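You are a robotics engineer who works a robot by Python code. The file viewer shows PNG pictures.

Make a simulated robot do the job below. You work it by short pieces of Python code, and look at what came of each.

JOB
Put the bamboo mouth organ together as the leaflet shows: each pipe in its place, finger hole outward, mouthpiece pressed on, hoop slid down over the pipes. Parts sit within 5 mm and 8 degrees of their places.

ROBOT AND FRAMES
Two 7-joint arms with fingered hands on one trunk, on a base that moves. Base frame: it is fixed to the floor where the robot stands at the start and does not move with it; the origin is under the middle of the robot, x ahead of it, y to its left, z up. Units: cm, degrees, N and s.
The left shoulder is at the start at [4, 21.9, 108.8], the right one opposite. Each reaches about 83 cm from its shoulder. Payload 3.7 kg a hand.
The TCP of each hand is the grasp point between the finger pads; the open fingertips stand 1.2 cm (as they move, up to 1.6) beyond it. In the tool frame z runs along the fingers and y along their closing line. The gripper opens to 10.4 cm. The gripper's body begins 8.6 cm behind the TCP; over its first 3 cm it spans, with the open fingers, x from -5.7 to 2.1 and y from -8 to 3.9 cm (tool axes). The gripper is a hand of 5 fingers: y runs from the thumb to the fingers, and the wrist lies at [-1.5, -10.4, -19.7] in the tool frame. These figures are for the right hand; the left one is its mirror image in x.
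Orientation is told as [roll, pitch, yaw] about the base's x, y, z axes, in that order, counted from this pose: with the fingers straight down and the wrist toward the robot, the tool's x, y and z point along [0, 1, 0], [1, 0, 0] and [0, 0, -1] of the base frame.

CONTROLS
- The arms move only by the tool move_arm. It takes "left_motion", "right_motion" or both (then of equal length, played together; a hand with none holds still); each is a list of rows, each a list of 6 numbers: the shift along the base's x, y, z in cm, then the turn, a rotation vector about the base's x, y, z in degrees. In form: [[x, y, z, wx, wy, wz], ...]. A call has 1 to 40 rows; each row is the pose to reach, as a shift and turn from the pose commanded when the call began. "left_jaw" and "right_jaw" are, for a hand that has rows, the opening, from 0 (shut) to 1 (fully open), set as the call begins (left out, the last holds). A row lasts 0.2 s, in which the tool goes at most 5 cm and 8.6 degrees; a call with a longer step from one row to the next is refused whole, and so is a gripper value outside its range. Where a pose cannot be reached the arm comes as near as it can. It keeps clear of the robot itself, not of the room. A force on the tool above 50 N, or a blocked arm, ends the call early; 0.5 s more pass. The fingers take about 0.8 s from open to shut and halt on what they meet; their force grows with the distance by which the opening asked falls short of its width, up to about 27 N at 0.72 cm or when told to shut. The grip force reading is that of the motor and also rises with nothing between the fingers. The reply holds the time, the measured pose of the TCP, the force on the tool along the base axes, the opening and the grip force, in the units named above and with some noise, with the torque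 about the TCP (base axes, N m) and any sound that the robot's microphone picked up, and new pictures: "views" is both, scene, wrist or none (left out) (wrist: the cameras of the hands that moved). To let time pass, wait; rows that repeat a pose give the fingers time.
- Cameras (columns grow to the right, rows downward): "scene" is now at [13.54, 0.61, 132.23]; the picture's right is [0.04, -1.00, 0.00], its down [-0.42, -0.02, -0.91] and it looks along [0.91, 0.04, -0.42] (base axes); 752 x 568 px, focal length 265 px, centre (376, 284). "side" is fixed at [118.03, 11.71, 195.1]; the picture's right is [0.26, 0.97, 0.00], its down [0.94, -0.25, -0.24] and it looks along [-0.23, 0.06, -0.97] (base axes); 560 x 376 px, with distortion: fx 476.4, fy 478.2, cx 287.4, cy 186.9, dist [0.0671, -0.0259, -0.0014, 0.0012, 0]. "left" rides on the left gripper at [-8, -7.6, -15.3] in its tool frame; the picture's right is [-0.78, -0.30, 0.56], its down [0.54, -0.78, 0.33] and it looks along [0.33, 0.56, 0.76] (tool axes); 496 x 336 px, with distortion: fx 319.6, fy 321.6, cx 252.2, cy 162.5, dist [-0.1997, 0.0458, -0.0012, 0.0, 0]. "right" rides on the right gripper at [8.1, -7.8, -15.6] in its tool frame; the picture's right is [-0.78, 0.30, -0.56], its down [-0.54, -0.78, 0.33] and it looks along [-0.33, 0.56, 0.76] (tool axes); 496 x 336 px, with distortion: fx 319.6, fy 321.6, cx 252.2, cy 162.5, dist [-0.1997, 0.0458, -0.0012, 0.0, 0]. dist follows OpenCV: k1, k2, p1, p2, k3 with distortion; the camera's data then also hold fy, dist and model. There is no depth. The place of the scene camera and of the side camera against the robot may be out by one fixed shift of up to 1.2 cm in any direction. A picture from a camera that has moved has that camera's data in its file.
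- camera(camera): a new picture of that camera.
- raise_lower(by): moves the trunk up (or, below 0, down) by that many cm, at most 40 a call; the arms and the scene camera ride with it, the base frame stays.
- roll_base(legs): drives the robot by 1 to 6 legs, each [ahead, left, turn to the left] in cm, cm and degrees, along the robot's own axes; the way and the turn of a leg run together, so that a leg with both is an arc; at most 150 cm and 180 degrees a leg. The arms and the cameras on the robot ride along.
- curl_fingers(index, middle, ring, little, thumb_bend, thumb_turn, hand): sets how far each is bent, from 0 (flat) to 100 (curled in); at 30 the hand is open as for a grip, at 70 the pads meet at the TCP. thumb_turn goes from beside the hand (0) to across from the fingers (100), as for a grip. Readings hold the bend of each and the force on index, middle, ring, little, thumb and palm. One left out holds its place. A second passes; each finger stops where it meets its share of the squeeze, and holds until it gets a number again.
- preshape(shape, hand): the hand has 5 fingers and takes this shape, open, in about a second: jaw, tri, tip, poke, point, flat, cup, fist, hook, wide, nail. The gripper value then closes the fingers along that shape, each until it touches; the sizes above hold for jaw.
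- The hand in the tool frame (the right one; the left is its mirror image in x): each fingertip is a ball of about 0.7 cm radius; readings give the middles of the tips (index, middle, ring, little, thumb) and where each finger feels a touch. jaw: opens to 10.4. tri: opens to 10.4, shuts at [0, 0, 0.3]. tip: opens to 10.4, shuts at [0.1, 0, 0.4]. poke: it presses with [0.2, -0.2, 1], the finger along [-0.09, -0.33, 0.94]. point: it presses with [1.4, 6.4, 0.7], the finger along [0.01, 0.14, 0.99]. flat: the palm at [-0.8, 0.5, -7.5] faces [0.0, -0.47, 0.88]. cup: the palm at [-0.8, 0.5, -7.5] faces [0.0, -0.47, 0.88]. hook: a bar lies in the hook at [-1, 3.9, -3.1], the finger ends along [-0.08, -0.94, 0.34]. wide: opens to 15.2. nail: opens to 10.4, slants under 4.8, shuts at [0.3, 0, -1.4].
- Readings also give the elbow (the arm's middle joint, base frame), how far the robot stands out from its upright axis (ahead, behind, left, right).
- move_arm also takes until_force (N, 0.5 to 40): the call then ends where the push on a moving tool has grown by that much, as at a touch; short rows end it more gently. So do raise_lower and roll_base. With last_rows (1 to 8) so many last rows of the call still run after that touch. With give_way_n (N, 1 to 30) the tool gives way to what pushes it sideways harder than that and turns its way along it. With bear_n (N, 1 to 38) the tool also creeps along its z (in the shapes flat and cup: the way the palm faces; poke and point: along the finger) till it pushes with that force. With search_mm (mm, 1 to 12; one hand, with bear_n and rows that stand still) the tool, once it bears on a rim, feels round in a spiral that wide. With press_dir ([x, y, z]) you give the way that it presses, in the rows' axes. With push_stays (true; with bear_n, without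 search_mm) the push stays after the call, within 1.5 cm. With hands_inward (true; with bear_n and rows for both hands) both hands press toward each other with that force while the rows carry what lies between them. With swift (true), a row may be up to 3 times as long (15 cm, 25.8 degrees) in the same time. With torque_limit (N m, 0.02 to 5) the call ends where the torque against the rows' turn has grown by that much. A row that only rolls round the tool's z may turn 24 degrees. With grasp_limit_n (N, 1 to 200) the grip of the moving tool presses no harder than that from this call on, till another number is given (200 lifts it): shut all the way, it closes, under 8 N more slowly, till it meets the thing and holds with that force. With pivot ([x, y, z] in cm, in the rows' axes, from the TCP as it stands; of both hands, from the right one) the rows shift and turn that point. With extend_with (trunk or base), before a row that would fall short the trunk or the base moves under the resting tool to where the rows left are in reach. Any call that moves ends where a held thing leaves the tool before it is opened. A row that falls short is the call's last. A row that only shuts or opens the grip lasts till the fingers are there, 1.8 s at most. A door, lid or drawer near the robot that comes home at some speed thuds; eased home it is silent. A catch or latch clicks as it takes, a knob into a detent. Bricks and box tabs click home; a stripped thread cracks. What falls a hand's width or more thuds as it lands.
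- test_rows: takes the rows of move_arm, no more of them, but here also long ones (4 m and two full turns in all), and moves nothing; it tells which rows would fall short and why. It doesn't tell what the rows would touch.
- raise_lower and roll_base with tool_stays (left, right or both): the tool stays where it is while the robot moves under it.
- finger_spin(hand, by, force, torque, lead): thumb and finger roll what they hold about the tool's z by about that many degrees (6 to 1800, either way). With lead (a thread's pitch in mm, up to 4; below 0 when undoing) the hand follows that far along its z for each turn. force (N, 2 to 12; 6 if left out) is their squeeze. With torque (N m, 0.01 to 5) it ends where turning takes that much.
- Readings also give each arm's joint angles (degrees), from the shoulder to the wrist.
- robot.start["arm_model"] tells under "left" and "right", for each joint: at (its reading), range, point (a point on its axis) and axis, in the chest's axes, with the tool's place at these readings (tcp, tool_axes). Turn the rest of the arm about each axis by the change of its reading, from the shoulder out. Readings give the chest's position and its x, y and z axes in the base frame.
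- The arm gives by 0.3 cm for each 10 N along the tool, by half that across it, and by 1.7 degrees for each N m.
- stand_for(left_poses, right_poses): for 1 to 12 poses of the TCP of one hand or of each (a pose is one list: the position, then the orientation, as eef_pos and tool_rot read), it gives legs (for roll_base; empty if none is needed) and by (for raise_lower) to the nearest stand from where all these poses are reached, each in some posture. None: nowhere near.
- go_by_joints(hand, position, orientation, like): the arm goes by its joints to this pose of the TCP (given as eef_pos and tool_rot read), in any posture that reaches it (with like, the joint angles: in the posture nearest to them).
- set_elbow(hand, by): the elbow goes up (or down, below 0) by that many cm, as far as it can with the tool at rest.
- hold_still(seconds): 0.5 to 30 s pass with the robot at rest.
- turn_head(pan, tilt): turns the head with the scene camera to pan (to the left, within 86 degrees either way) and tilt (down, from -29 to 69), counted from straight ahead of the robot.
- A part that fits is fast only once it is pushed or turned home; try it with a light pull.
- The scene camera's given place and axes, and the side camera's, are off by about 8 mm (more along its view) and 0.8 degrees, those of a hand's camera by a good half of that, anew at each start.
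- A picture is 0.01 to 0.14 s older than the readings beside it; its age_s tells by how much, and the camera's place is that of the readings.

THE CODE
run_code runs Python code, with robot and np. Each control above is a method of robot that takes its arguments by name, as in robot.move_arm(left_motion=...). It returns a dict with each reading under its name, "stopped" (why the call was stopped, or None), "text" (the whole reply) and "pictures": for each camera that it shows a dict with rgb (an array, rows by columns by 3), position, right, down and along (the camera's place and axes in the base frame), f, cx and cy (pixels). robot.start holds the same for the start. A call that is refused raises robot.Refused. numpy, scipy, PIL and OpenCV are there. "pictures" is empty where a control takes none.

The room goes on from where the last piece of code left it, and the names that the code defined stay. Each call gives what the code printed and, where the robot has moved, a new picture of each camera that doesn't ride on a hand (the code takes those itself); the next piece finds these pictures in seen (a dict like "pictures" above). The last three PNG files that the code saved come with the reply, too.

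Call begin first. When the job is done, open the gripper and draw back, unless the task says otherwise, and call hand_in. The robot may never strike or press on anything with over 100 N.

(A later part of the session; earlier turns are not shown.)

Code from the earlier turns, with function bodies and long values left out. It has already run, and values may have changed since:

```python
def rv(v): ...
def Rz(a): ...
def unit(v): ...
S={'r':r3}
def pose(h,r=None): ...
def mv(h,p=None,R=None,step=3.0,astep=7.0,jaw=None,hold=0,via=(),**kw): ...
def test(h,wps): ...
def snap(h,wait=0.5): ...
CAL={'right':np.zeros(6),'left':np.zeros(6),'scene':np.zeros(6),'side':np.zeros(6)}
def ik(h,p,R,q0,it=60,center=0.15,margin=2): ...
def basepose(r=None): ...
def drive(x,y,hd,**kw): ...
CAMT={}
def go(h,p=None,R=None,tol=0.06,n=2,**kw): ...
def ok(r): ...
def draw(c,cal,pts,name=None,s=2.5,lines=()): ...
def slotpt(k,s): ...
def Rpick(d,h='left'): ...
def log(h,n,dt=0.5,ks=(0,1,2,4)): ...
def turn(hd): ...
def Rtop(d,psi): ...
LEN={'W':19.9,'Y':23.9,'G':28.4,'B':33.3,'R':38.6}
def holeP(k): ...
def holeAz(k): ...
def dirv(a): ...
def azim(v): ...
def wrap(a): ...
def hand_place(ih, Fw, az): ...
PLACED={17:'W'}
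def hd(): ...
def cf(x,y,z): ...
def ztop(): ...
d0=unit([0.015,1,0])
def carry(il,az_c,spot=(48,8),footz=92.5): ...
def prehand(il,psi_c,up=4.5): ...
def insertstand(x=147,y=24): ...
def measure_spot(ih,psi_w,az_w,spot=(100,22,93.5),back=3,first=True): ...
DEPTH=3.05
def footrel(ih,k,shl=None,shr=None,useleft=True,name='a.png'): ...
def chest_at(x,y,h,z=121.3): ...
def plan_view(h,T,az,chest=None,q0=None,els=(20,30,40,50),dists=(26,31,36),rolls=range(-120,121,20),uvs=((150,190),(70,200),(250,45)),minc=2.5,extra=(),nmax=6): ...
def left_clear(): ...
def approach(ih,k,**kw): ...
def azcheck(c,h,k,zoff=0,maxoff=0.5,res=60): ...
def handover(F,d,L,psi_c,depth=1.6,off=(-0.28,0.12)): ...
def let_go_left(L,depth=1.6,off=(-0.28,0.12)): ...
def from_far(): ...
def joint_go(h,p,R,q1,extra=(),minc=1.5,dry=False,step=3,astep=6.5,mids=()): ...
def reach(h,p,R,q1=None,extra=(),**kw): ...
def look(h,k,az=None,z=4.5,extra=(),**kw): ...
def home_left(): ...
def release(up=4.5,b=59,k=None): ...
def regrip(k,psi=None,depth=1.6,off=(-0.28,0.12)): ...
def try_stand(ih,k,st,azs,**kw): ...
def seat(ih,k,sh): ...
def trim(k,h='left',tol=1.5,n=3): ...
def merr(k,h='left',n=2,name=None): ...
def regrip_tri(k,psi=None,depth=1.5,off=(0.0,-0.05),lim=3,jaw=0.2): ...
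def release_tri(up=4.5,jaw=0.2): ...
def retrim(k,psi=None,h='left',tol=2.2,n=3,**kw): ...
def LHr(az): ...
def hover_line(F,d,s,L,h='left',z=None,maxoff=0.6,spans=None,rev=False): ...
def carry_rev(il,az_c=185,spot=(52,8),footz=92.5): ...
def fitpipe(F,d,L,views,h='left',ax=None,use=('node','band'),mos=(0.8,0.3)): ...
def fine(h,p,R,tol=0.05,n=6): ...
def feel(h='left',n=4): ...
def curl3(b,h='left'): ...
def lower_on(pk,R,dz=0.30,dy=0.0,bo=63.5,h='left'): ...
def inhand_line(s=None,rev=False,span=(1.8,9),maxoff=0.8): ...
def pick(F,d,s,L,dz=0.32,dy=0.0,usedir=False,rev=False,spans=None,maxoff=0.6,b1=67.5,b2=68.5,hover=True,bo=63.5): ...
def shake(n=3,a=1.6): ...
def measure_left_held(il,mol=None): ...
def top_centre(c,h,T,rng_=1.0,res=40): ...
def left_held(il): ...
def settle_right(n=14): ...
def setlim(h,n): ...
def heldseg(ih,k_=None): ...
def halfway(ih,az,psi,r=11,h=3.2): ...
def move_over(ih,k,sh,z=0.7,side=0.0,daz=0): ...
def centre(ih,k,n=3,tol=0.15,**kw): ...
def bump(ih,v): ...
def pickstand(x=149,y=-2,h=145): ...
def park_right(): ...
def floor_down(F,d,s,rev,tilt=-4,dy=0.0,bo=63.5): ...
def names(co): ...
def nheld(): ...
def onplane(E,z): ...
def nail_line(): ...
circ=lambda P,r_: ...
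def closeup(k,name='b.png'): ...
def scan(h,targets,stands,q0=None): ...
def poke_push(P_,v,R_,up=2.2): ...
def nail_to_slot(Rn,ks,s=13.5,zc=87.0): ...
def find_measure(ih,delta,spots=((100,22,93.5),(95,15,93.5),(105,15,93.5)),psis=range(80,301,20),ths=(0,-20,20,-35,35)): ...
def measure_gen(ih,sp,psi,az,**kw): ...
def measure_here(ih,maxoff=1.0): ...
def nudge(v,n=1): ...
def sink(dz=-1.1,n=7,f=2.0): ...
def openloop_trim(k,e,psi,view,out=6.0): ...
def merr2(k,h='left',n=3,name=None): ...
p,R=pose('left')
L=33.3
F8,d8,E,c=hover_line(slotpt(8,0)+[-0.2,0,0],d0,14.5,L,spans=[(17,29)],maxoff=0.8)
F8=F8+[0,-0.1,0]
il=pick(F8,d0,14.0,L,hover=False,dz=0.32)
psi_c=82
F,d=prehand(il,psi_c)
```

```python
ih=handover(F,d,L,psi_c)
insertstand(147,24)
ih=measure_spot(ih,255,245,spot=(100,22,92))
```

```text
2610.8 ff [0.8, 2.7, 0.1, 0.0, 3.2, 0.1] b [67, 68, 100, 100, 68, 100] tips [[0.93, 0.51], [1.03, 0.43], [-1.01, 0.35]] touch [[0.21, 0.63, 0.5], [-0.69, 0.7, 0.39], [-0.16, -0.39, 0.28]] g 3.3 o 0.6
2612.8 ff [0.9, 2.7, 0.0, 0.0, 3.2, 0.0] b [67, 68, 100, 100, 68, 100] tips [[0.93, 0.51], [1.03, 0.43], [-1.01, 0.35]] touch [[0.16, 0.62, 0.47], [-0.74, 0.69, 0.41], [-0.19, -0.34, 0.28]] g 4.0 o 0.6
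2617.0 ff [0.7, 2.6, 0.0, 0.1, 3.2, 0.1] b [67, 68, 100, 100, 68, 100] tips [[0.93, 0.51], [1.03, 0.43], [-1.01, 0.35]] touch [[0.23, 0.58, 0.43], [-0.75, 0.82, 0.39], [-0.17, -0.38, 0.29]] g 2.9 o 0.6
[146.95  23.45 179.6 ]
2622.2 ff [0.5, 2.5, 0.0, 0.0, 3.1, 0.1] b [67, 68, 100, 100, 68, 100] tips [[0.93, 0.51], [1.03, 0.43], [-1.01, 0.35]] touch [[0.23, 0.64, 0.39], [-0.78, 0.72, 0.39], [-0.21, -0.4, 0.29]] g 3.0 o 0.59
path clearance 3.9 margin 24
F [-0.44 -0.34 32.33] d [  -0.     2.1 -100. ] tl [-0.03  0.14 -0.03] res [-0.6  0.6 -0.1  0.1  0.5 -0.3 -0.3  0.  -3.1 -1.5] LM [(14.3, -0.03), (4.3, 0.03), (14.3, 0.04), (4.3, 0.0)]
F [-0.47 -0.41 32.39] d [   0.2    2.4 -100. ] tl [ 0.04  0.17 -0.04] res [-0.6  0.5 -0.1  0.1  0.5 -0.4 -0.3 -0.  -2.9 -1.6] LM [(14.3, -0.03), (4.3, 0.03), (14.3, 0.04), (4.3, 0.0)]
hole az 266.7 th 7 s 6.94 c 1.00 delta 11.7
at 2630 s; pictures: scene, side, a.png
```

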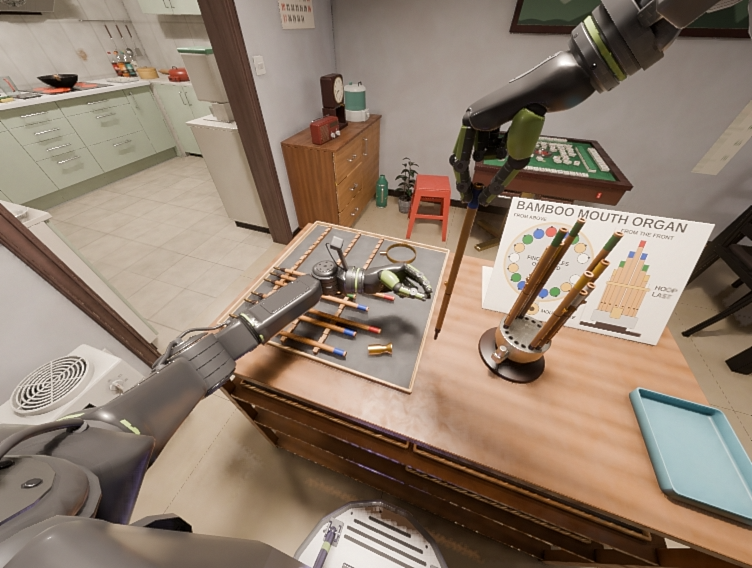

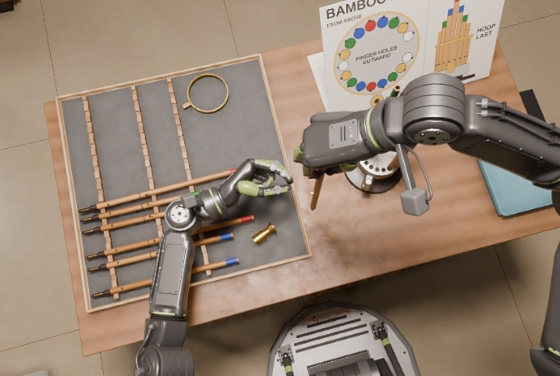

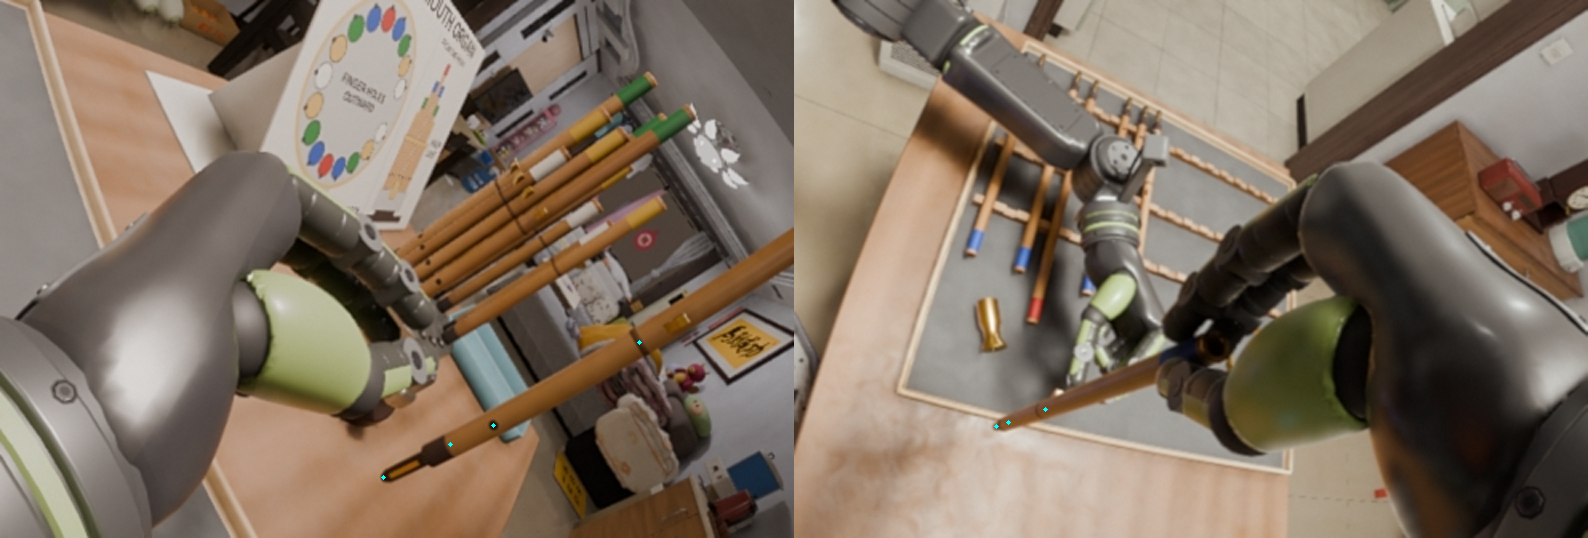

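```python
k=4;ih['ureal']=ih['u'].copy();TW=-64
def fake(ih,TW):
    out=dict(ih);out['u']=rv(ih['d']*TW)@ih['ureal'];return out
ih=fake(ih,TW)
ps_=hand_place(ih,holeP(k),holeAz(k));print('psi',azim(ps_[1][:,1]),'cam az',azim(ps_[0]+ps_[1]@CAMT['right'][0]-holeP(k)),'lug',azim(ps_[1]@ih['ureal']))
pe=hand_place(fake(ih,0),holeP(k)-[0,0,3.05],holeAz(k))
for st in ((147.7,27,172),(147.8,27,165),(147.8,32,165),(148,27,158)):
    try_stand(ih,k,st,(232,236),els=(24,32,40),dists=(30,34),rolls=range(140,221,20),uvs=((160,170),(100,160)))
    o_,A_=chest_at(*st);q_,e_,mg_=ik('right',A_.T@(pe[0]-o_),A_.T@pe[1],[110,20,-80,60,100,-75,40]);print('   end of twist',round(e_,1),int(mg_),np.round(q_))
```

```text
psi 184.90984887136307 cam az 320.5472202522845 lug 196.59505429562552
(147.7, 27, 172) right [(np.float64(0.0), 36, 74), (np.float64(0.0), 34, 49)]
    232 []
    236 [(40, 30, (100, 160), 180, 17, 4.6), (40, 30, (100, 160), 160, 13, 2.8), (40, 30, (160, 170), 200, 13, 2.5)]
   end of twist 0.0 13 [ 118.    1. -105.   50.   81. -101.   93.]
(147.8, 27, 165) right [(np.float64(0.0), 36, 65), (np.float64(0.0), 25, 33)]
    232 [(32, 30, (160, 170), 180, 21, 2.5), (32, 30, (100, 160), 160, 7, 4.1), (40, 30, (100, 160), 180, 17, 4.7)]
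    236 [(24, 30, (100, 160), 160, 8, 4.2), (32, 30, (100, 160), 160, 14, 3.9), (32, 30, (100, 160), 180, 18, 3.7)]
   end of twist 0.0 11 [ 114.  -12.  -97.   35.   74. -101.   84.]
(147.8, 32, 165) right [(np.float64(0.0), 29, 62), (np.float64(0.0), 20, 31)]
    232 [(32, 30, (160, 170), 180, 19, 2.5), (32, 30, (100, 160), 160, 6, 4.1), (32, 30, (100, 160), 180, 9, 3.8)]
    236 [(24, 30, (100, 160), 160, 7, 4.2), (32, 30, (100, 160), 160, 13, 3.9), (32, 30, (100, 160), 180, 16, 3.7)]
   end of twist 0.4 2 [ 112.  -21.  -90.   25.   67. -102.   82.]
(148, 27, 158) right [(np.float64(0.0), 24, 53), (np.float64(2.0), 16, 26)]
    232 [(32, 30, (160, 170), 180, 25, 2.5), (24, 30, (100, 160), 160, 6, 4.4), (32, 30, (100, 160), 160, 12, 4.1)]
    236 [(24, 30, (100, 160), 160, 14, 4.2), (24, 30, (100, 160), 180, 18, 3.1), (32, 30, (100, 160), 180, 22, 3.7)]
   end of twist 1.6 2 [110. -21. -84.  26.  61. -98.  78.]
at 2630 s; pictures: none, as the robot has not moved
```

```python
left_clear()
p,R=pose('left');ok(go('left',p+[4,-8,3],R,tol=2))
approach(ih,k)
drive(147.8,26,166,tool_stays='right');print(basepose());log('right',1,ks=(0,1,4))
x=look('left',k,234,z=2.5,extra=heldseg(ih,k),els=(32,),dists=(30,),rolls=range(160,201,20),uvs=((160,170),(100,160)))
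ih,rel,sh=footrel(ih,k)
```

```text
seat clearance {'pipes': 2.2, 'chest': 24.9, 'leaflet': 25.8, 'table': 35.2}
path 7.9 31.048049815520358 every row is in reach
2640.4 ff [0.7, 2.6, 0.0, 0.0, 2.9, 0.0] b [67, 68, 100, 100, 68, 100] tips [[0.93, 0.51], [1.03, 0.43], [-1.01, 0.35]] touch [[0.17, 0.58, 0.39], [-0.8, 0.69, 0.38], [-0.24, -0.4, 0.34]] g 2.4 o 0.59
[147.93  26.38 166.4 ]
2644.1 ff [0.7, 2.7, 0.0, 0.0, 3.0, 0.0] b [67, 68, 100, 100, 68, 100] tips [[0.93, 0.51], [1.03, 0.43], [-1.01, 0.35]] touch [[0.17, 0.61, 0.36], [-0.79, 0.71, 0.42], [-0.26, -0.43, 0.35]] g 3.1 o 0.59
path clearance 3.8 margin 14
look left 4 234 32 30 (100, 160) 180 [78.7, 16.5, -70.6, 25.0, 111.8, -100.6, 75.6]
rel [-1.46  1.7   2.47] moved [ 0.12 -0.23] shl [-0.25 -0.6 ] 4 shr [-0.15  0.08] 7 peg -0.20 sc 13.8 lean [-0.28  0.27]
at 2650 s; pictures: scene, side, a.png
```

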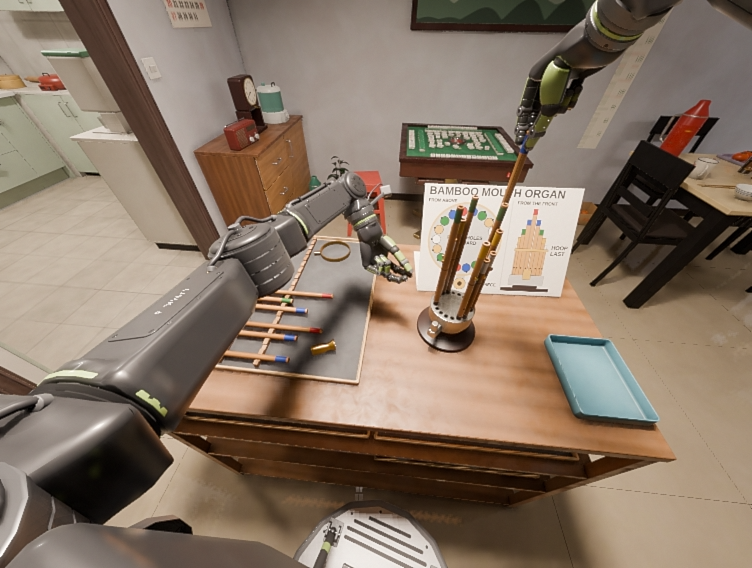

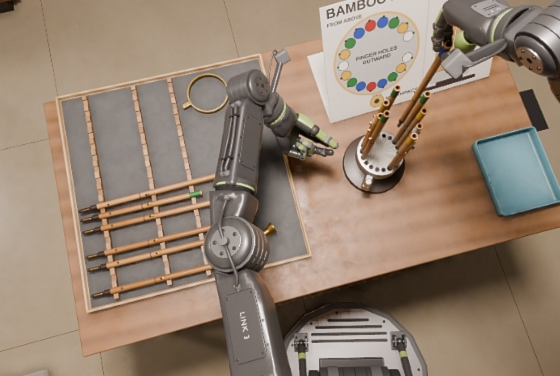

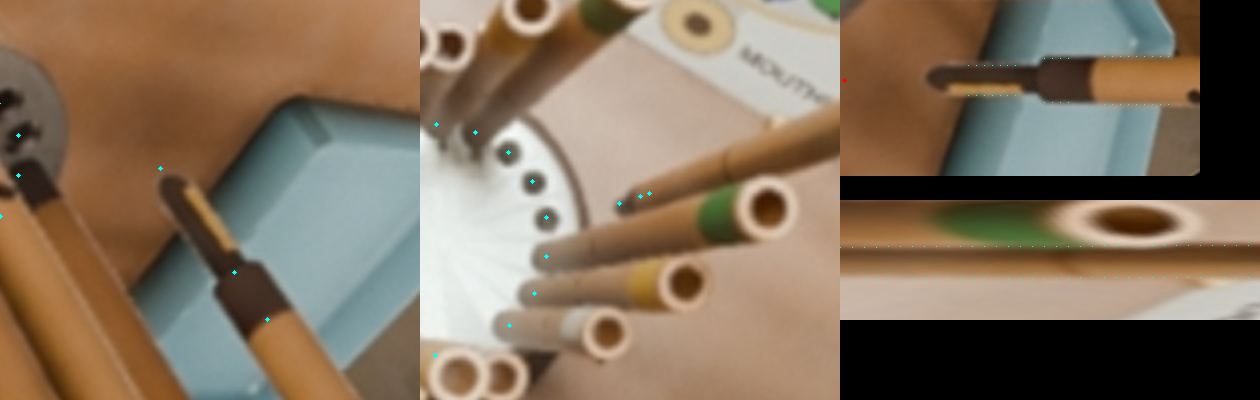

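```python
move_over(ih,k,sh,z=0.6,side=0.6)
ih,rel,sh=centre(ih,k,tol=0.12,n=2)
closeup(k)
```

```text
rel [ 0.26 -0.02  0.47] moved [ 0.16 -0.24] shl [-0.25 -0.44] 3 shr [-0.07 -0.03] 7 peg -0.25 sc 10.4 lean [-0.62  0.1 ]
rel [ 0.16 -0.11  0.51] moved [ 0.13 -0.02] shl [-0.26 -0.44] 3 shr [-0.09 -0.02] 7 peg -0.11 sc 10.6 lean [-0.85  0.14]
rel [0.11 0.01 0.3 ] moved [ 0.08 -0.22] shl [-0.26 -0.43] 3 shr [-0.03 -0.11] 7 peg -0.18 sc 11.7 lean [-1.    0.53]
at 2656 s; pictures: scene, side, a.png, b.png
```

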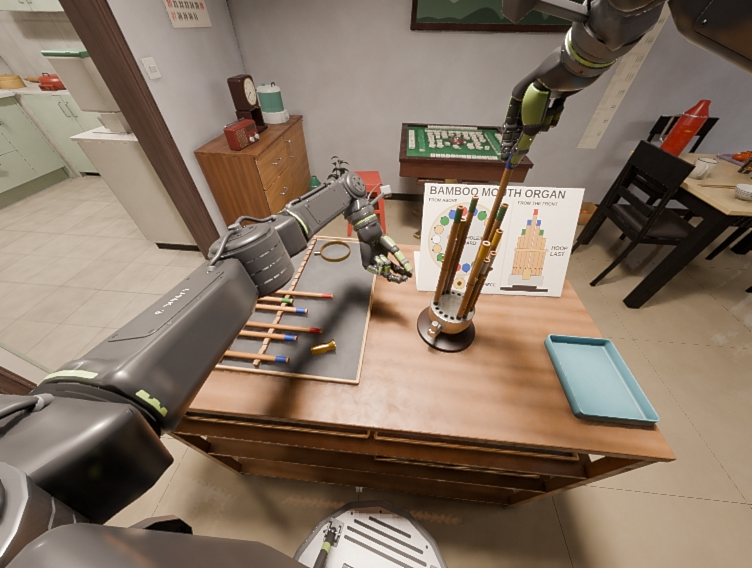

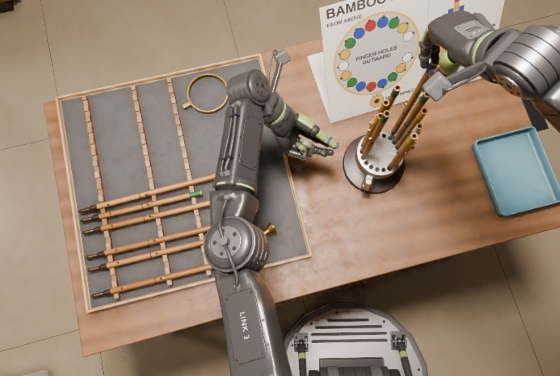

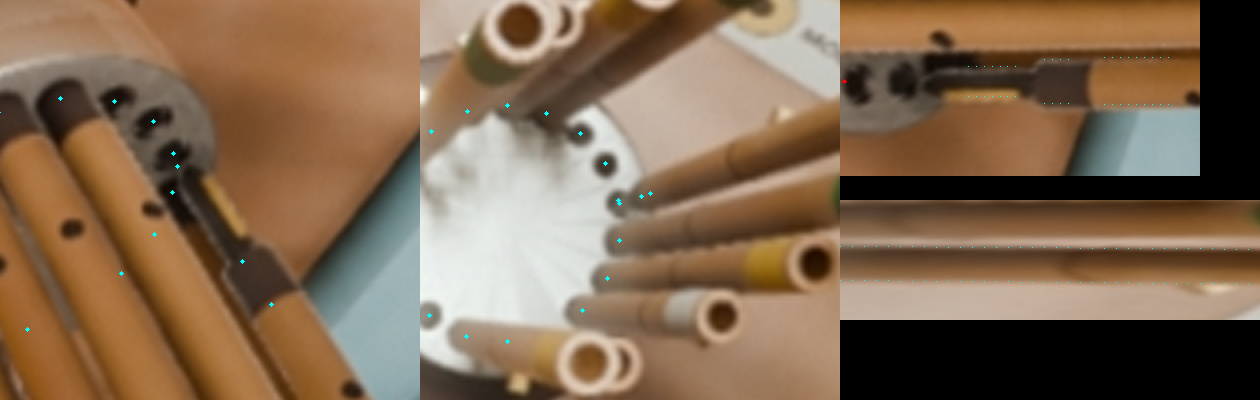

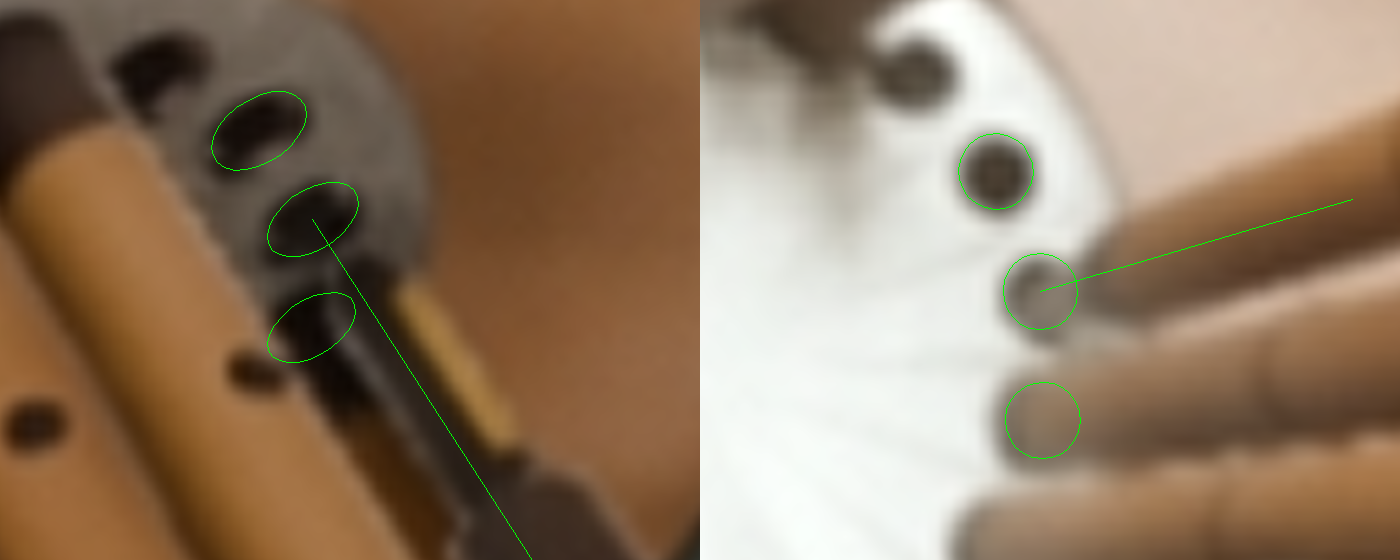

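```python
nudge([0.07,-0.05,-0.2])
r=sink(-1.3,9)
if not r['stopped']:
    r=seat(ih,k,sh)
    if not r['stopped']: r=sink(-0.4,5,1.8)
    log('right',1,ks=(0,1,4))
closeup(k)
```

```text
None [ 0.05 -0.2   0.29]
None [ 0.05 -0.2  -1.02] [0.8, 2.6, 0.0, 0.0, 2.9, 0.0]
foot [ 0.46 -0.28 -2.48] F [0.4, -0.1, -1.3] ff [0.8, 2.7, 0.0, 0.1, 2.9, 0.1]
STOPPED stopped in row 6 (right hand): the force on the tool changed by as much as was asked; the commanded pose now lies on the row's line, as far along as the tool got
foot [ 0.55 -0.46 -3.29] F [0.1, 0.0, 0.8] ff [0.8, 2.9, 0.1, 0.1, 3.2, 0.0]
2664.1 ff [0.7, 2.9, 0.0, 0.0, 3.2, 0.0] b [67, 68, 100, 100, 68, 100] tips [[0.93, 0.51], [1.03, 0.43], [-1.01, 0.35]] touch [[0.19, 0.53, 0.41], [-0.84, 0.75, 0.47], [-0.2, -0.43, 0.29]] g 3.6 o 0.59
at 2665 s; pictures: scene, side, b.png
```

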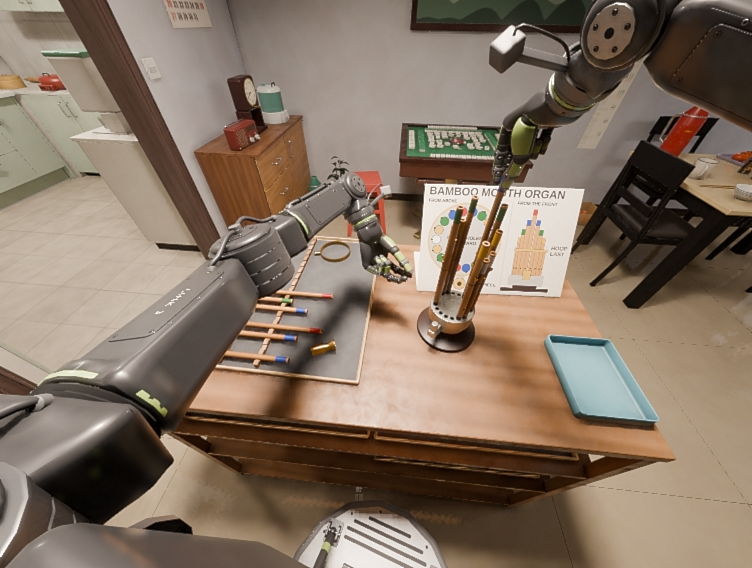

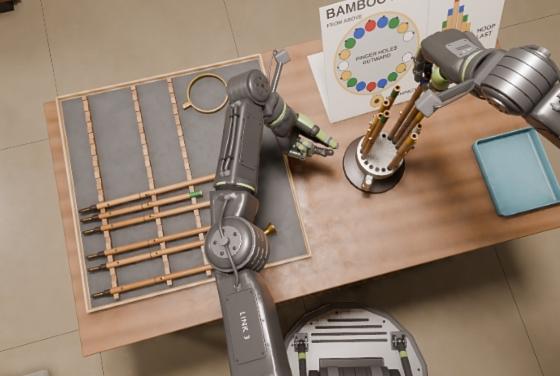

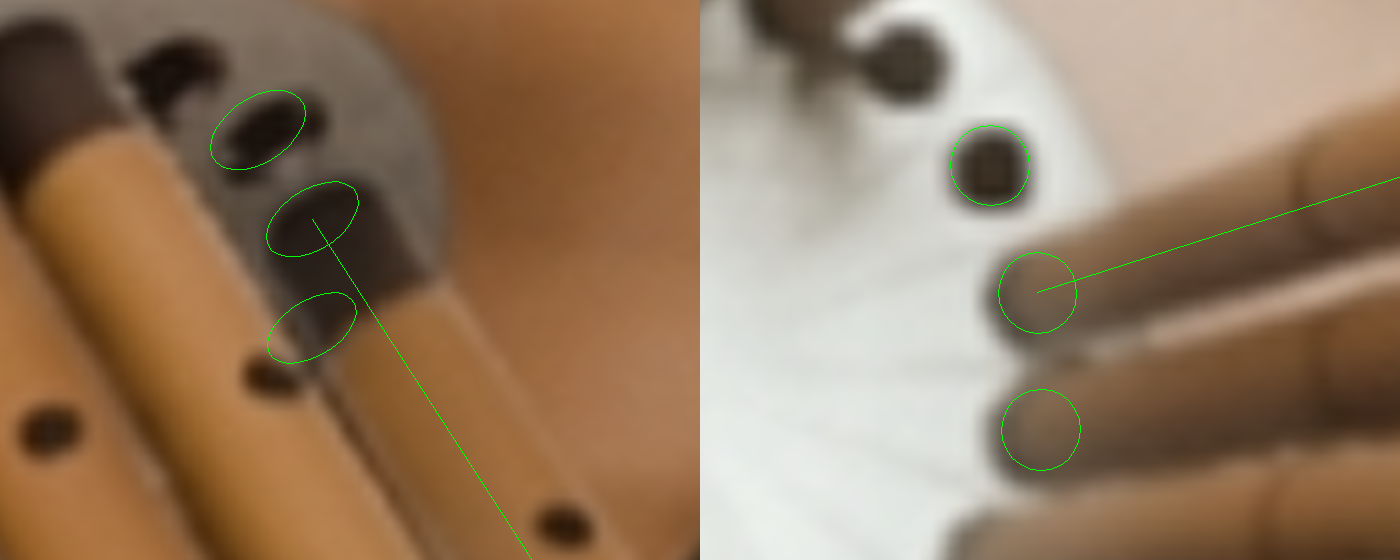

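```python
PLACED[4]='B'
def bigtwist(k,deg):
    nudge([0,0,0.06]);p,R=pose('right');c_=np.array([holeP(k)[0],holeP(k)[1],p[2]]);n=int(abs(deg)/10)+1
    wps=[(c_+Rz(deg*(i+1)/n)@(p-c_),Rz(deg*(i+1)/n)@R) for i in range(n)]
    t=test('right',wps)['text'].split('\n')[0];print(t);assert t.startswith('every')
    ok(mv('right',*wps[-1],via=wps[:-1],astep=3,hold=1));log('right',1,ks=(0,1,4))
u_=pose('right')[1]@ih['ureal'];bigtwist(k,wrap(holeAz(k)-azim(u_))-2)
print(azim(pose('right')[1]@ih['ureal']))
release_tri(4.5,0.2)
RV2=dict(els=(25,35,45),dists=(24,28),rolls=range(-100,1,20),uvs=((150,190),(230,70),(60,150)),minc=2.0)
for st in ((148,35,203),(149,45,220),(149.5,55,235),(149.5,62,250)):
    for az in (152,142,132,122):
        o_=plan_view('right',holeP(k)+[0,0,4.5],az,chest=chest_at(*st),q0=[76,55,-75,48,135,-85,-153],nmax=2,**RV2)
        print(st,az,[(x['el'],x['dist'],x['uv'],x['roll'],int(x['mg']),round(float(x['c']),1)) for x in o_])
```

```text
None [ 0.47 -0.42 -3.01]
every row is in reach
2673.5 ff [0.8, 2.8, 0.0, 0.1, 3.2, 0.0] b [67, 68, 100, 100, 68, 100] tips [[0.93, 0.51], [1.03, 0.43], [-1.01, 0.35]] touch [[0.2, 0.61, 0.53], [-0.79, 0.68, 0.48], [-0.19, -0.41, 0.32]] g 3.0 o 0.59
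130.56477106816232
(148, 35, 203) 152 []
(148, 35, 203) 142 []
(148, 35, 203) 132 []
(148, 35, 203) 122 [(35, 24, (230, 70), -60, 11, 3.2), (45, 24, (230, 70), -40, 14, 3.9)]
(149, 45, 220) 152 []
(149, 45, 220) 142 [(45, 24, (230, 70), -40, 10, 2.5), (45, 28, (230, 70), -60, 7, 2.8)]
(149, 45, 220) 132 [(35, 24, (230, 70), -60, 15, 2.7), (35, 24, (230, 70), -40, 7, 4.4)]
(149, 45, 220) 122 [(25, 24, (230, 70), -60, 18, 4.1), (35, 24, (230, 70), -60, 25, 3.2)]
(149.5, 55, 235) 152 []
(149.5, 55, 235) 142 [(45, 24, (230, 70), -40, 16, 2.5), (45, 28, (230, 70), -60, 15, 2.8)]
(149.5, 55, 235) 132 [(25, 24, (230, 70), -60, 16, 4.1), (35, 24, (230, 70), -60, 22, 2.7)]
(149.5, 55, 235) 122 [(25, 24, (230, 70), -60, 24, 4.1), (25, 24, (230, 70), -40, 22, 3.8)]
(149.5, 62, 250) 152 [(45, 28, (230, 70), -60, 10, 2.1)]
(149.5, 62, 250) 142 [(25, 24, (230, 70), -60, 8, 3.5), (35, 24, (230, 70), -40, 12, 3.7)]
(149.5, 62, 250) 132 [(25, 24, (230, 70), -60, 14, 4.1), (35, 24, (230, 70), -40, 23, 4.4)]
(149.5, 62, 250) 122 [(25, 24, (230, 70), -40, 17, 3.8), (35, 24, (230, 70), -40, 30, 4.7)]
at 2677 s; pictures: scene, side
```

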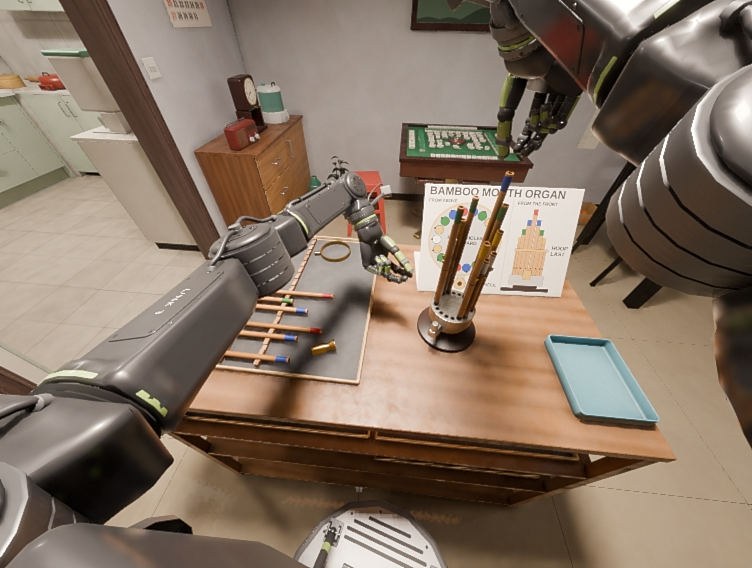

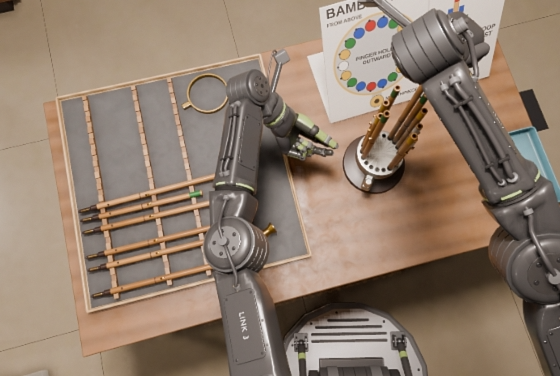

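```python
p,R=pose('left');ok(go('left',p+[2,-8,4],R,tol=2))
assert reach('left',cf(46,34,104),Rtop([0,0,1],hd()),step=3.5,tol=1.5)
def viewstand(x,y,h):
    b_=basepose();drive(b_[0],b_[1],200,tool_stays='right');drive(x,y,h,tool_stays='right');print(basepose(),pose('right')[0],S['r']['right_joint angles'])
p,R=pose('right');ok(go('right',p+[2,7,2],Rtop([0,0,1],215),via=[(p+[1,3,1.5],Rtop([0,0,1],170))],tol=1))
viewstand(149.5,53,233)
RV3=dict(z=4.5,els=(25,35),dists=(24,28),rolls=range(-80,-19,20),uvs=((230,70),),minc=2.0)
x=look('right',4,128,**RV3);merr2(4,'right',name='b.png');merr2(3,'right')
```

```text
path clearance 11.9 margin 12
[ 149.73   52.6  -127.8 ] [ 90.2   49.47 127.37] [124.2, 78.0, -74.6, 100.6, 82.4, -107.0, 33.4]
path clearance 2.5 margin 15
look right 4 128 35 24 (230, 70) -40 [89.0, 62.9, -95.4, 40.9, 136.9, -90.0, -139.6]
  err 4 edge [7.4 7.5 7.6] collar [7.4 6.6 6.7]
  err 3 edge [7.3 8.2 7.2] collar [-0.4  0.6 -0. ]
at 2712 s; pictures: scene, side, b.png
```

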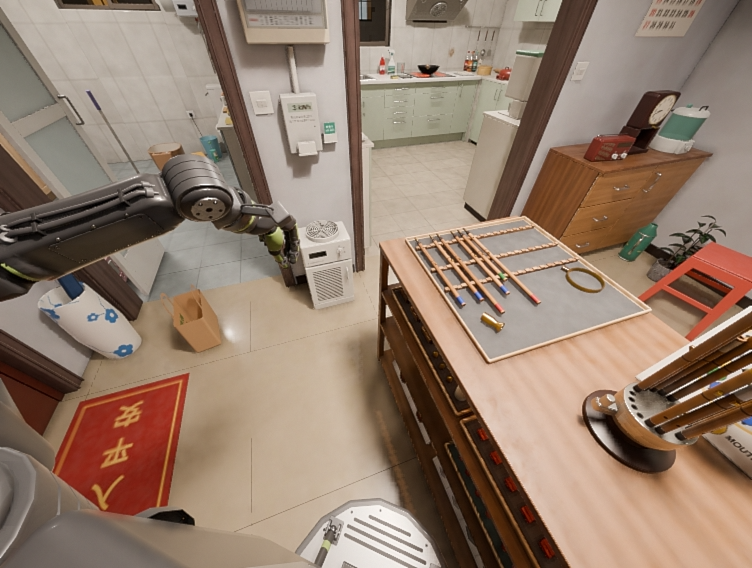

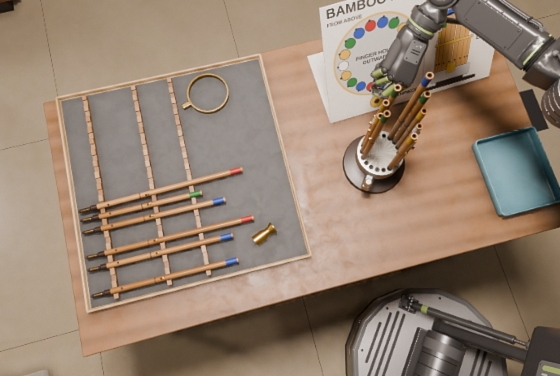

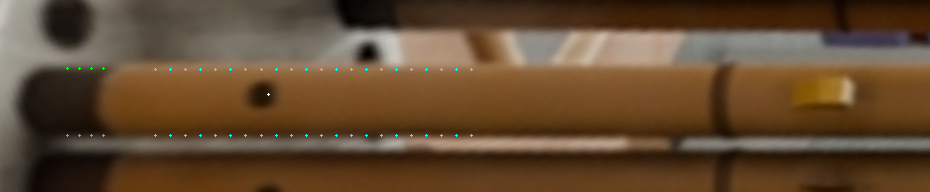

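```python
e=openloop_trim(4,3.2,250,True)
```

```text
path clearance 3.4 margin 16
2725.2 ff [2.7, 1.5, 0.0, 0.0, 3.3, 0.0] b [68, 69, 98, 99, 67, 100] tips [[0.85, 0.5], [0.82, 0.33], [-1.21, 0.26]] touch [[0.49, 0.38, 0.49], [-0.47, 0.39, 0.47], [0.2, -0.61, 0.27]] g 2.6 o 0.29
path clearance 3.3 margin 20
  err 4 [5.6 5.6]
at 2738 s; pictures: scene, side, b.png
```

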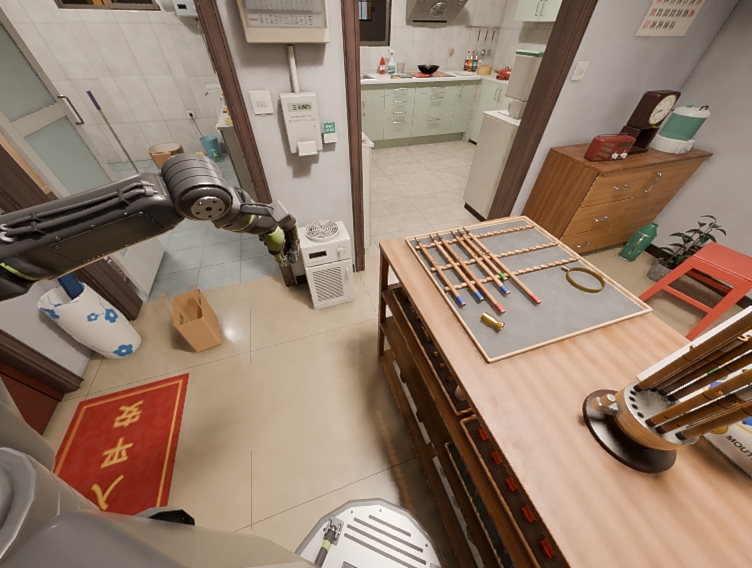

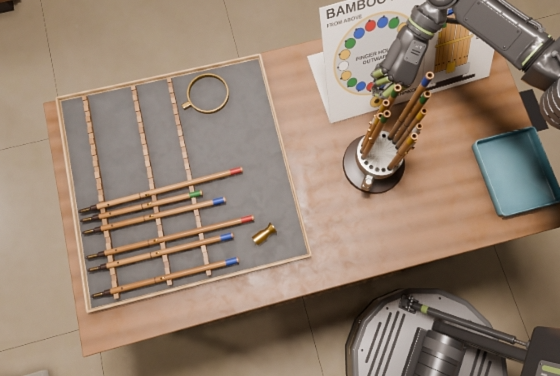

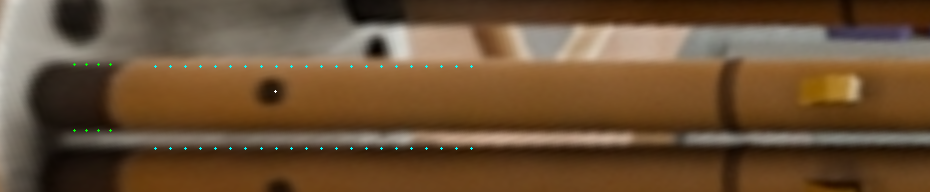

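```python
e=openloop_trim(4,6.5,250,True)
```

```text
path clearance 3.4 margin 16
2751.7 ff [3.5, 2.0, 0.0, 0.0, 4.1, 0.0] b [67, 69, 98, 99, 69, 100] tips [[0.68, 0.52], [0.8, 0.32], [-1.18, 0.32]] touch [[0.47, 0.42, 0.48], [-0.46, 0.4, 0.36], [-0.03, -0.64, 0.39]] g 2.5 o 0.01
path clearance 3.4 margin 21
  err 4 [-0.7 -0.2]
at 2763 s; pictures: scene, side, b.png
```

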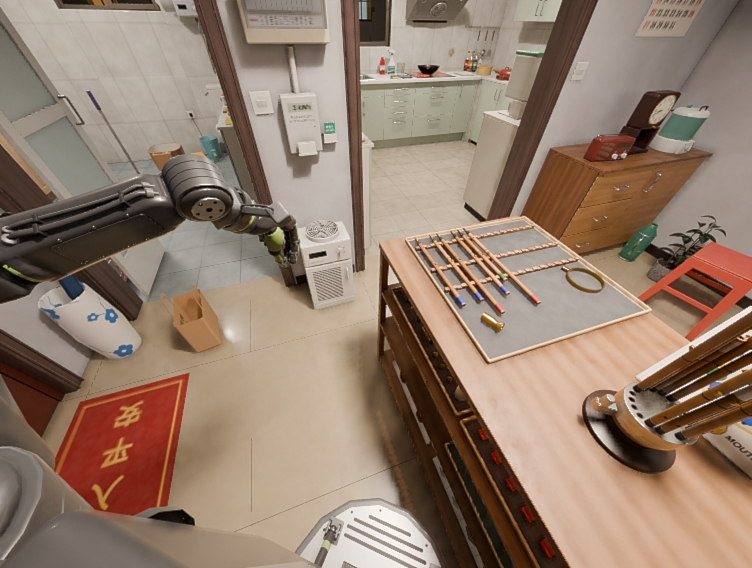

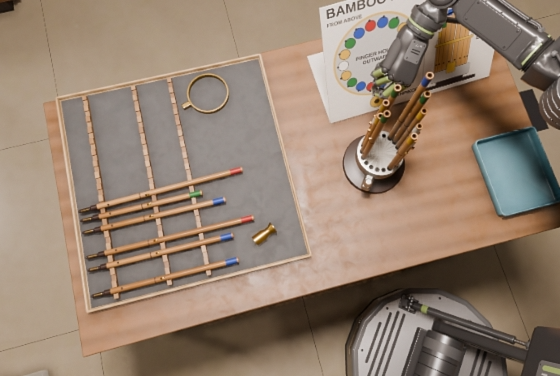

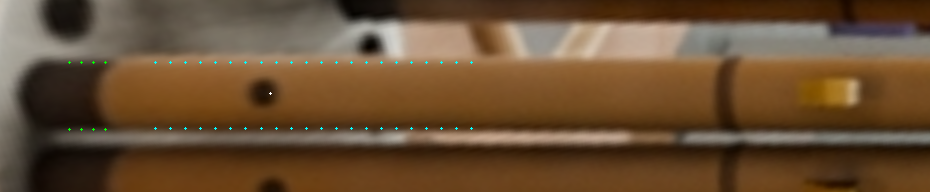

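```python
def leave_view(k,psi=250):
    top=holeP(k)+[0,0,LEN[PLACED[k]]-DEPTH];mid=np.array([top[0],top[1],ztop()+5.3])+6*dirv(holeAz(k)-25)
    assert reach('right',mid,Rtop([0,0,1],psi),tol=1);park_right()
leave_view(4)
turn(180);drive(149.7,-2,180);turn(145);print(basepose(),pose('left')[0],pose('right')[0]);setlim('left',5)
L=38.6;curl3(63.5);s9=20.2
ok(go('left',slotpt(9,s9)+[0,0,3.5],Rpick(d0),via=[(slotpt(9,s9)+[2,0,10],Rpick(d0))],tol=0.1))
F9,d9,E,c=hover_line(slotpt(9,0),d0,s9,L,spans=[(22.5,34)],maxoff=0.8);print(F9-slotpt(9,0),d9)
draw(c,CAL['left'],[F9+s*d9 for s in (0,4.3,6.9,14.3,16,35.55,38.6)],'a.png',2,lines=[[slotpt(k_,s) for s in range(0,40,2)] for k_ in (6,9,10)])
```

```text
path clearance 3.4 margin 16
path clearance 4.5 margin 18
[149.33  -1.61 145.3 ] [ 91.74  -2.33 104.17] [147.61  49.18 118.66]
hover: lateral [-0.04  0.21] w [0.65 0.59] axial 0.47 {'band': 0.45} dir [-0.01  1.    0.  ]
[0.59 0.48 0.  ] [-0.01  1.    0.  ]
at 2785 s; pictures: scene, side, a.png
```

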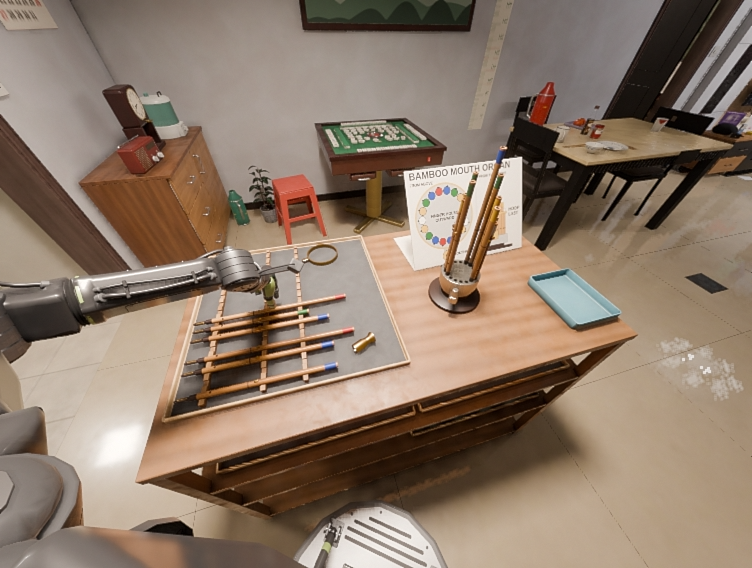

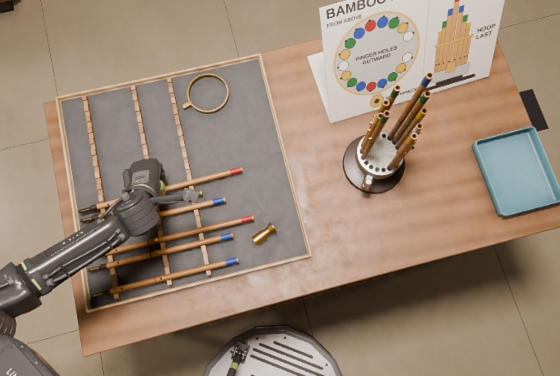

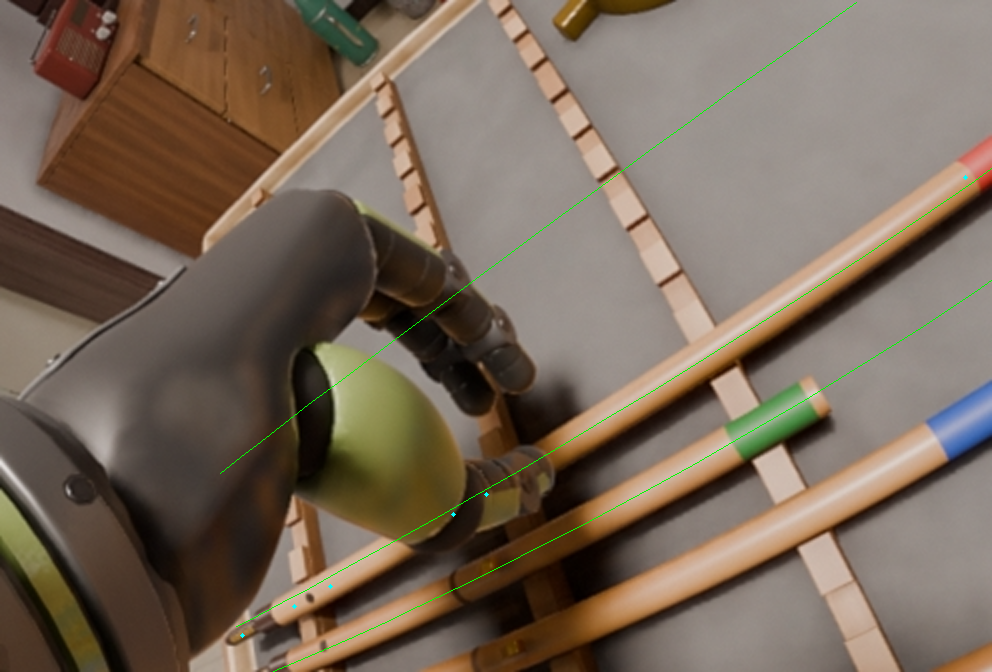

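```python
dd_=unit([0.004,1,0]);Pg=F9+22.5*d9;F9b=Pg-22.5*dd_+[0,-0.2,0];print(F9b+s9*dd_-slotpt(9,s9))
il=pick(F9b,dd_,s9,L,hover=False,dz=0.32)
shake(2)
```

```text
[0.07 0.27 0.  ]
at [ 0.04 -0.    0.04] [0.0, 0.0, 0.0, 0.0, 1.3, 0.1]
  t 2794.3 z 84.56 Fz 0.81 ff [1.3 1.8 2.7] tipz [0.57 0.51 0.44] touchz [0.46 0.48 0.35] dz [-0.1  -0.03 -0.09] y [ 0.62  0.62 -0.7 ] b [65.0, 66.0, 68.0]
height off by -0.14
[-0.07 -0.01 -0.06]
  t 2803.5 z 84.52 Fz 0.52 ff [0.3 0.8 1.6] tipz [0.4  0.44 0.21] touchz [ nan 0.39 0.1 ] dz [  nan -0.05 -0.11] y [  nan  0.48 -2.  ] b [67.0, 67.0, 63.0]
height off by -0.14
[ 0.04 -0.02  0.02]
  t 2809.7 z 84.73 Fz 0.33 ff [0.2 1.2 2.5] tipz [0.46 0.38 0.26] touchz [0.34 0.37 0.4 ] dz [-0.12 -0.01  0.14] y [ 0.51  0.56 -0.61] b [64.0, 66.0, 67.0]
  t 2811.7 z 84.68 Fz 0.68 ff [1.  1.7 3.6] tipz [0.5  0.51 0.34] touchz [0.54 0.47 0.4 ] dz [ 0.04 -0.04  0.06] y [ 0.6   0.58 -0.69] b [66.0, 66.0, 69.0]
  t 2814.0 z 85.14 Fz -0.05 ff [1.5 1.8 3.3] tipz [0.54 0.52 0.42] touchz [0.46 0.47 0.45] dz [-0.08 -0.05  0.03] y [ 0.57  0.58 -0.61] b [65.0, 66.0, 69.0]
offset at grip 0.09 along [ 0.    0.89 -0.46] slope 0.6 deg w [0.64 0.64]
None
  t 2818.0 z 85.19 Fz -0.44 ff [1.5 1.8 3.2] tipz [0.54 0.52 0.42] touchz [0.52 0.53 0.39] dz [-0.03  0.01 -0.03] y [ 0.55  0.61 -0.58] b [65.0, 66.0, 69.0]
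offset at grip 0.14 along [-0.    0.89 -0.45] slope 0.7 deg w [0.64 0.63]
at 2819 s; pictures: scene, side, a.png
```

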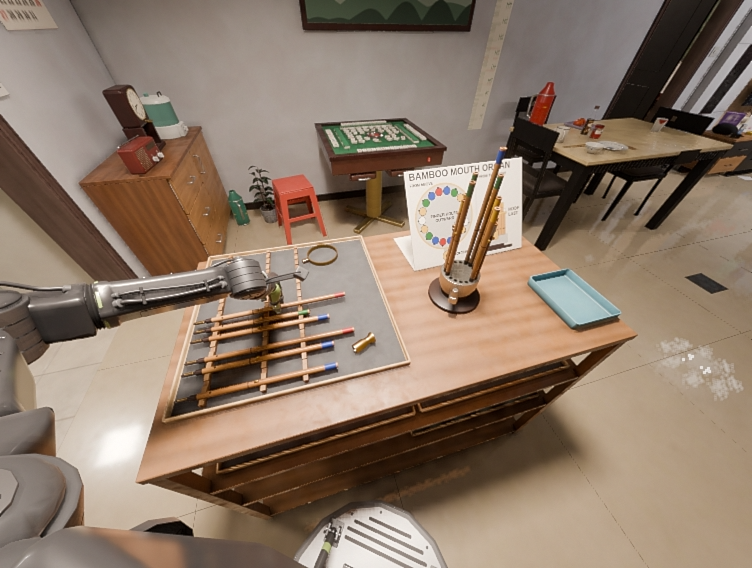

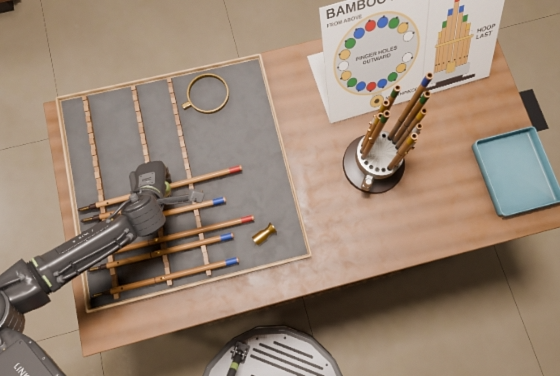

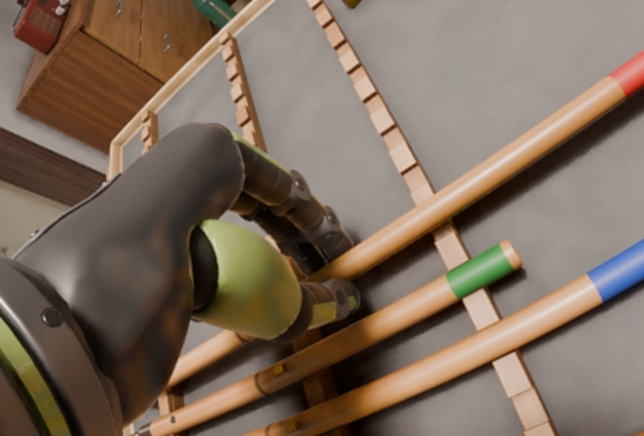

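```python
p,R=pose('left');Rt=Rpick(unit([0.022,1,0]));tg=slotpt(6,s9)+[0.1,0.25,0.42]
ok(mv('left',tg+[0,0,1.2],Rt,via=[(p+[0,0,1.6],R),(tg+[0,0,2.2],Rt)],step=1.0));go('left',tg+[0,0,1.0],Rt,tol=0.08)
c=snap('left');draw(c,CAL['left'],[],'b.png',1.5,lines=[[slotpt(6,s) for s in range(0,40,2)]])
nail_lower(tg,Rt,z0=0.6,z1=-0.45,fmax=0.5)
c=snap('left');draw(c,CAL['left'],[],'a.png',1.5,lines=[[slotpt(6,s) for s in range(0,40,2)]])
```

```text
0.6 [ 0.09 -0.01  0.59] [0.32, 0.01, 0.39] 1.6 3.4 [1.13, 0.54] [-1.17, 0.42]
0.4 [ 0.1  -0.09  0.52] [0.06, -0.28, -0.28] 1.6 3.3 [1.13, 0.54] [-1.17, 0.42]
0.2 [-0.04  0.03  0.2 ] [0.19, 0.13, -0.25] 1.5 3.3 [1.13, 0.54] [-1.17, 0.42]
-0.0 [-0.04  0.14  0.  ] [-0.04, -0.21, 1.5] 1.6 3.4 [1.13, 0.54] [-1.17, 0.42]
at 2829 s; pictures: scene, side, b.png, a.png
```

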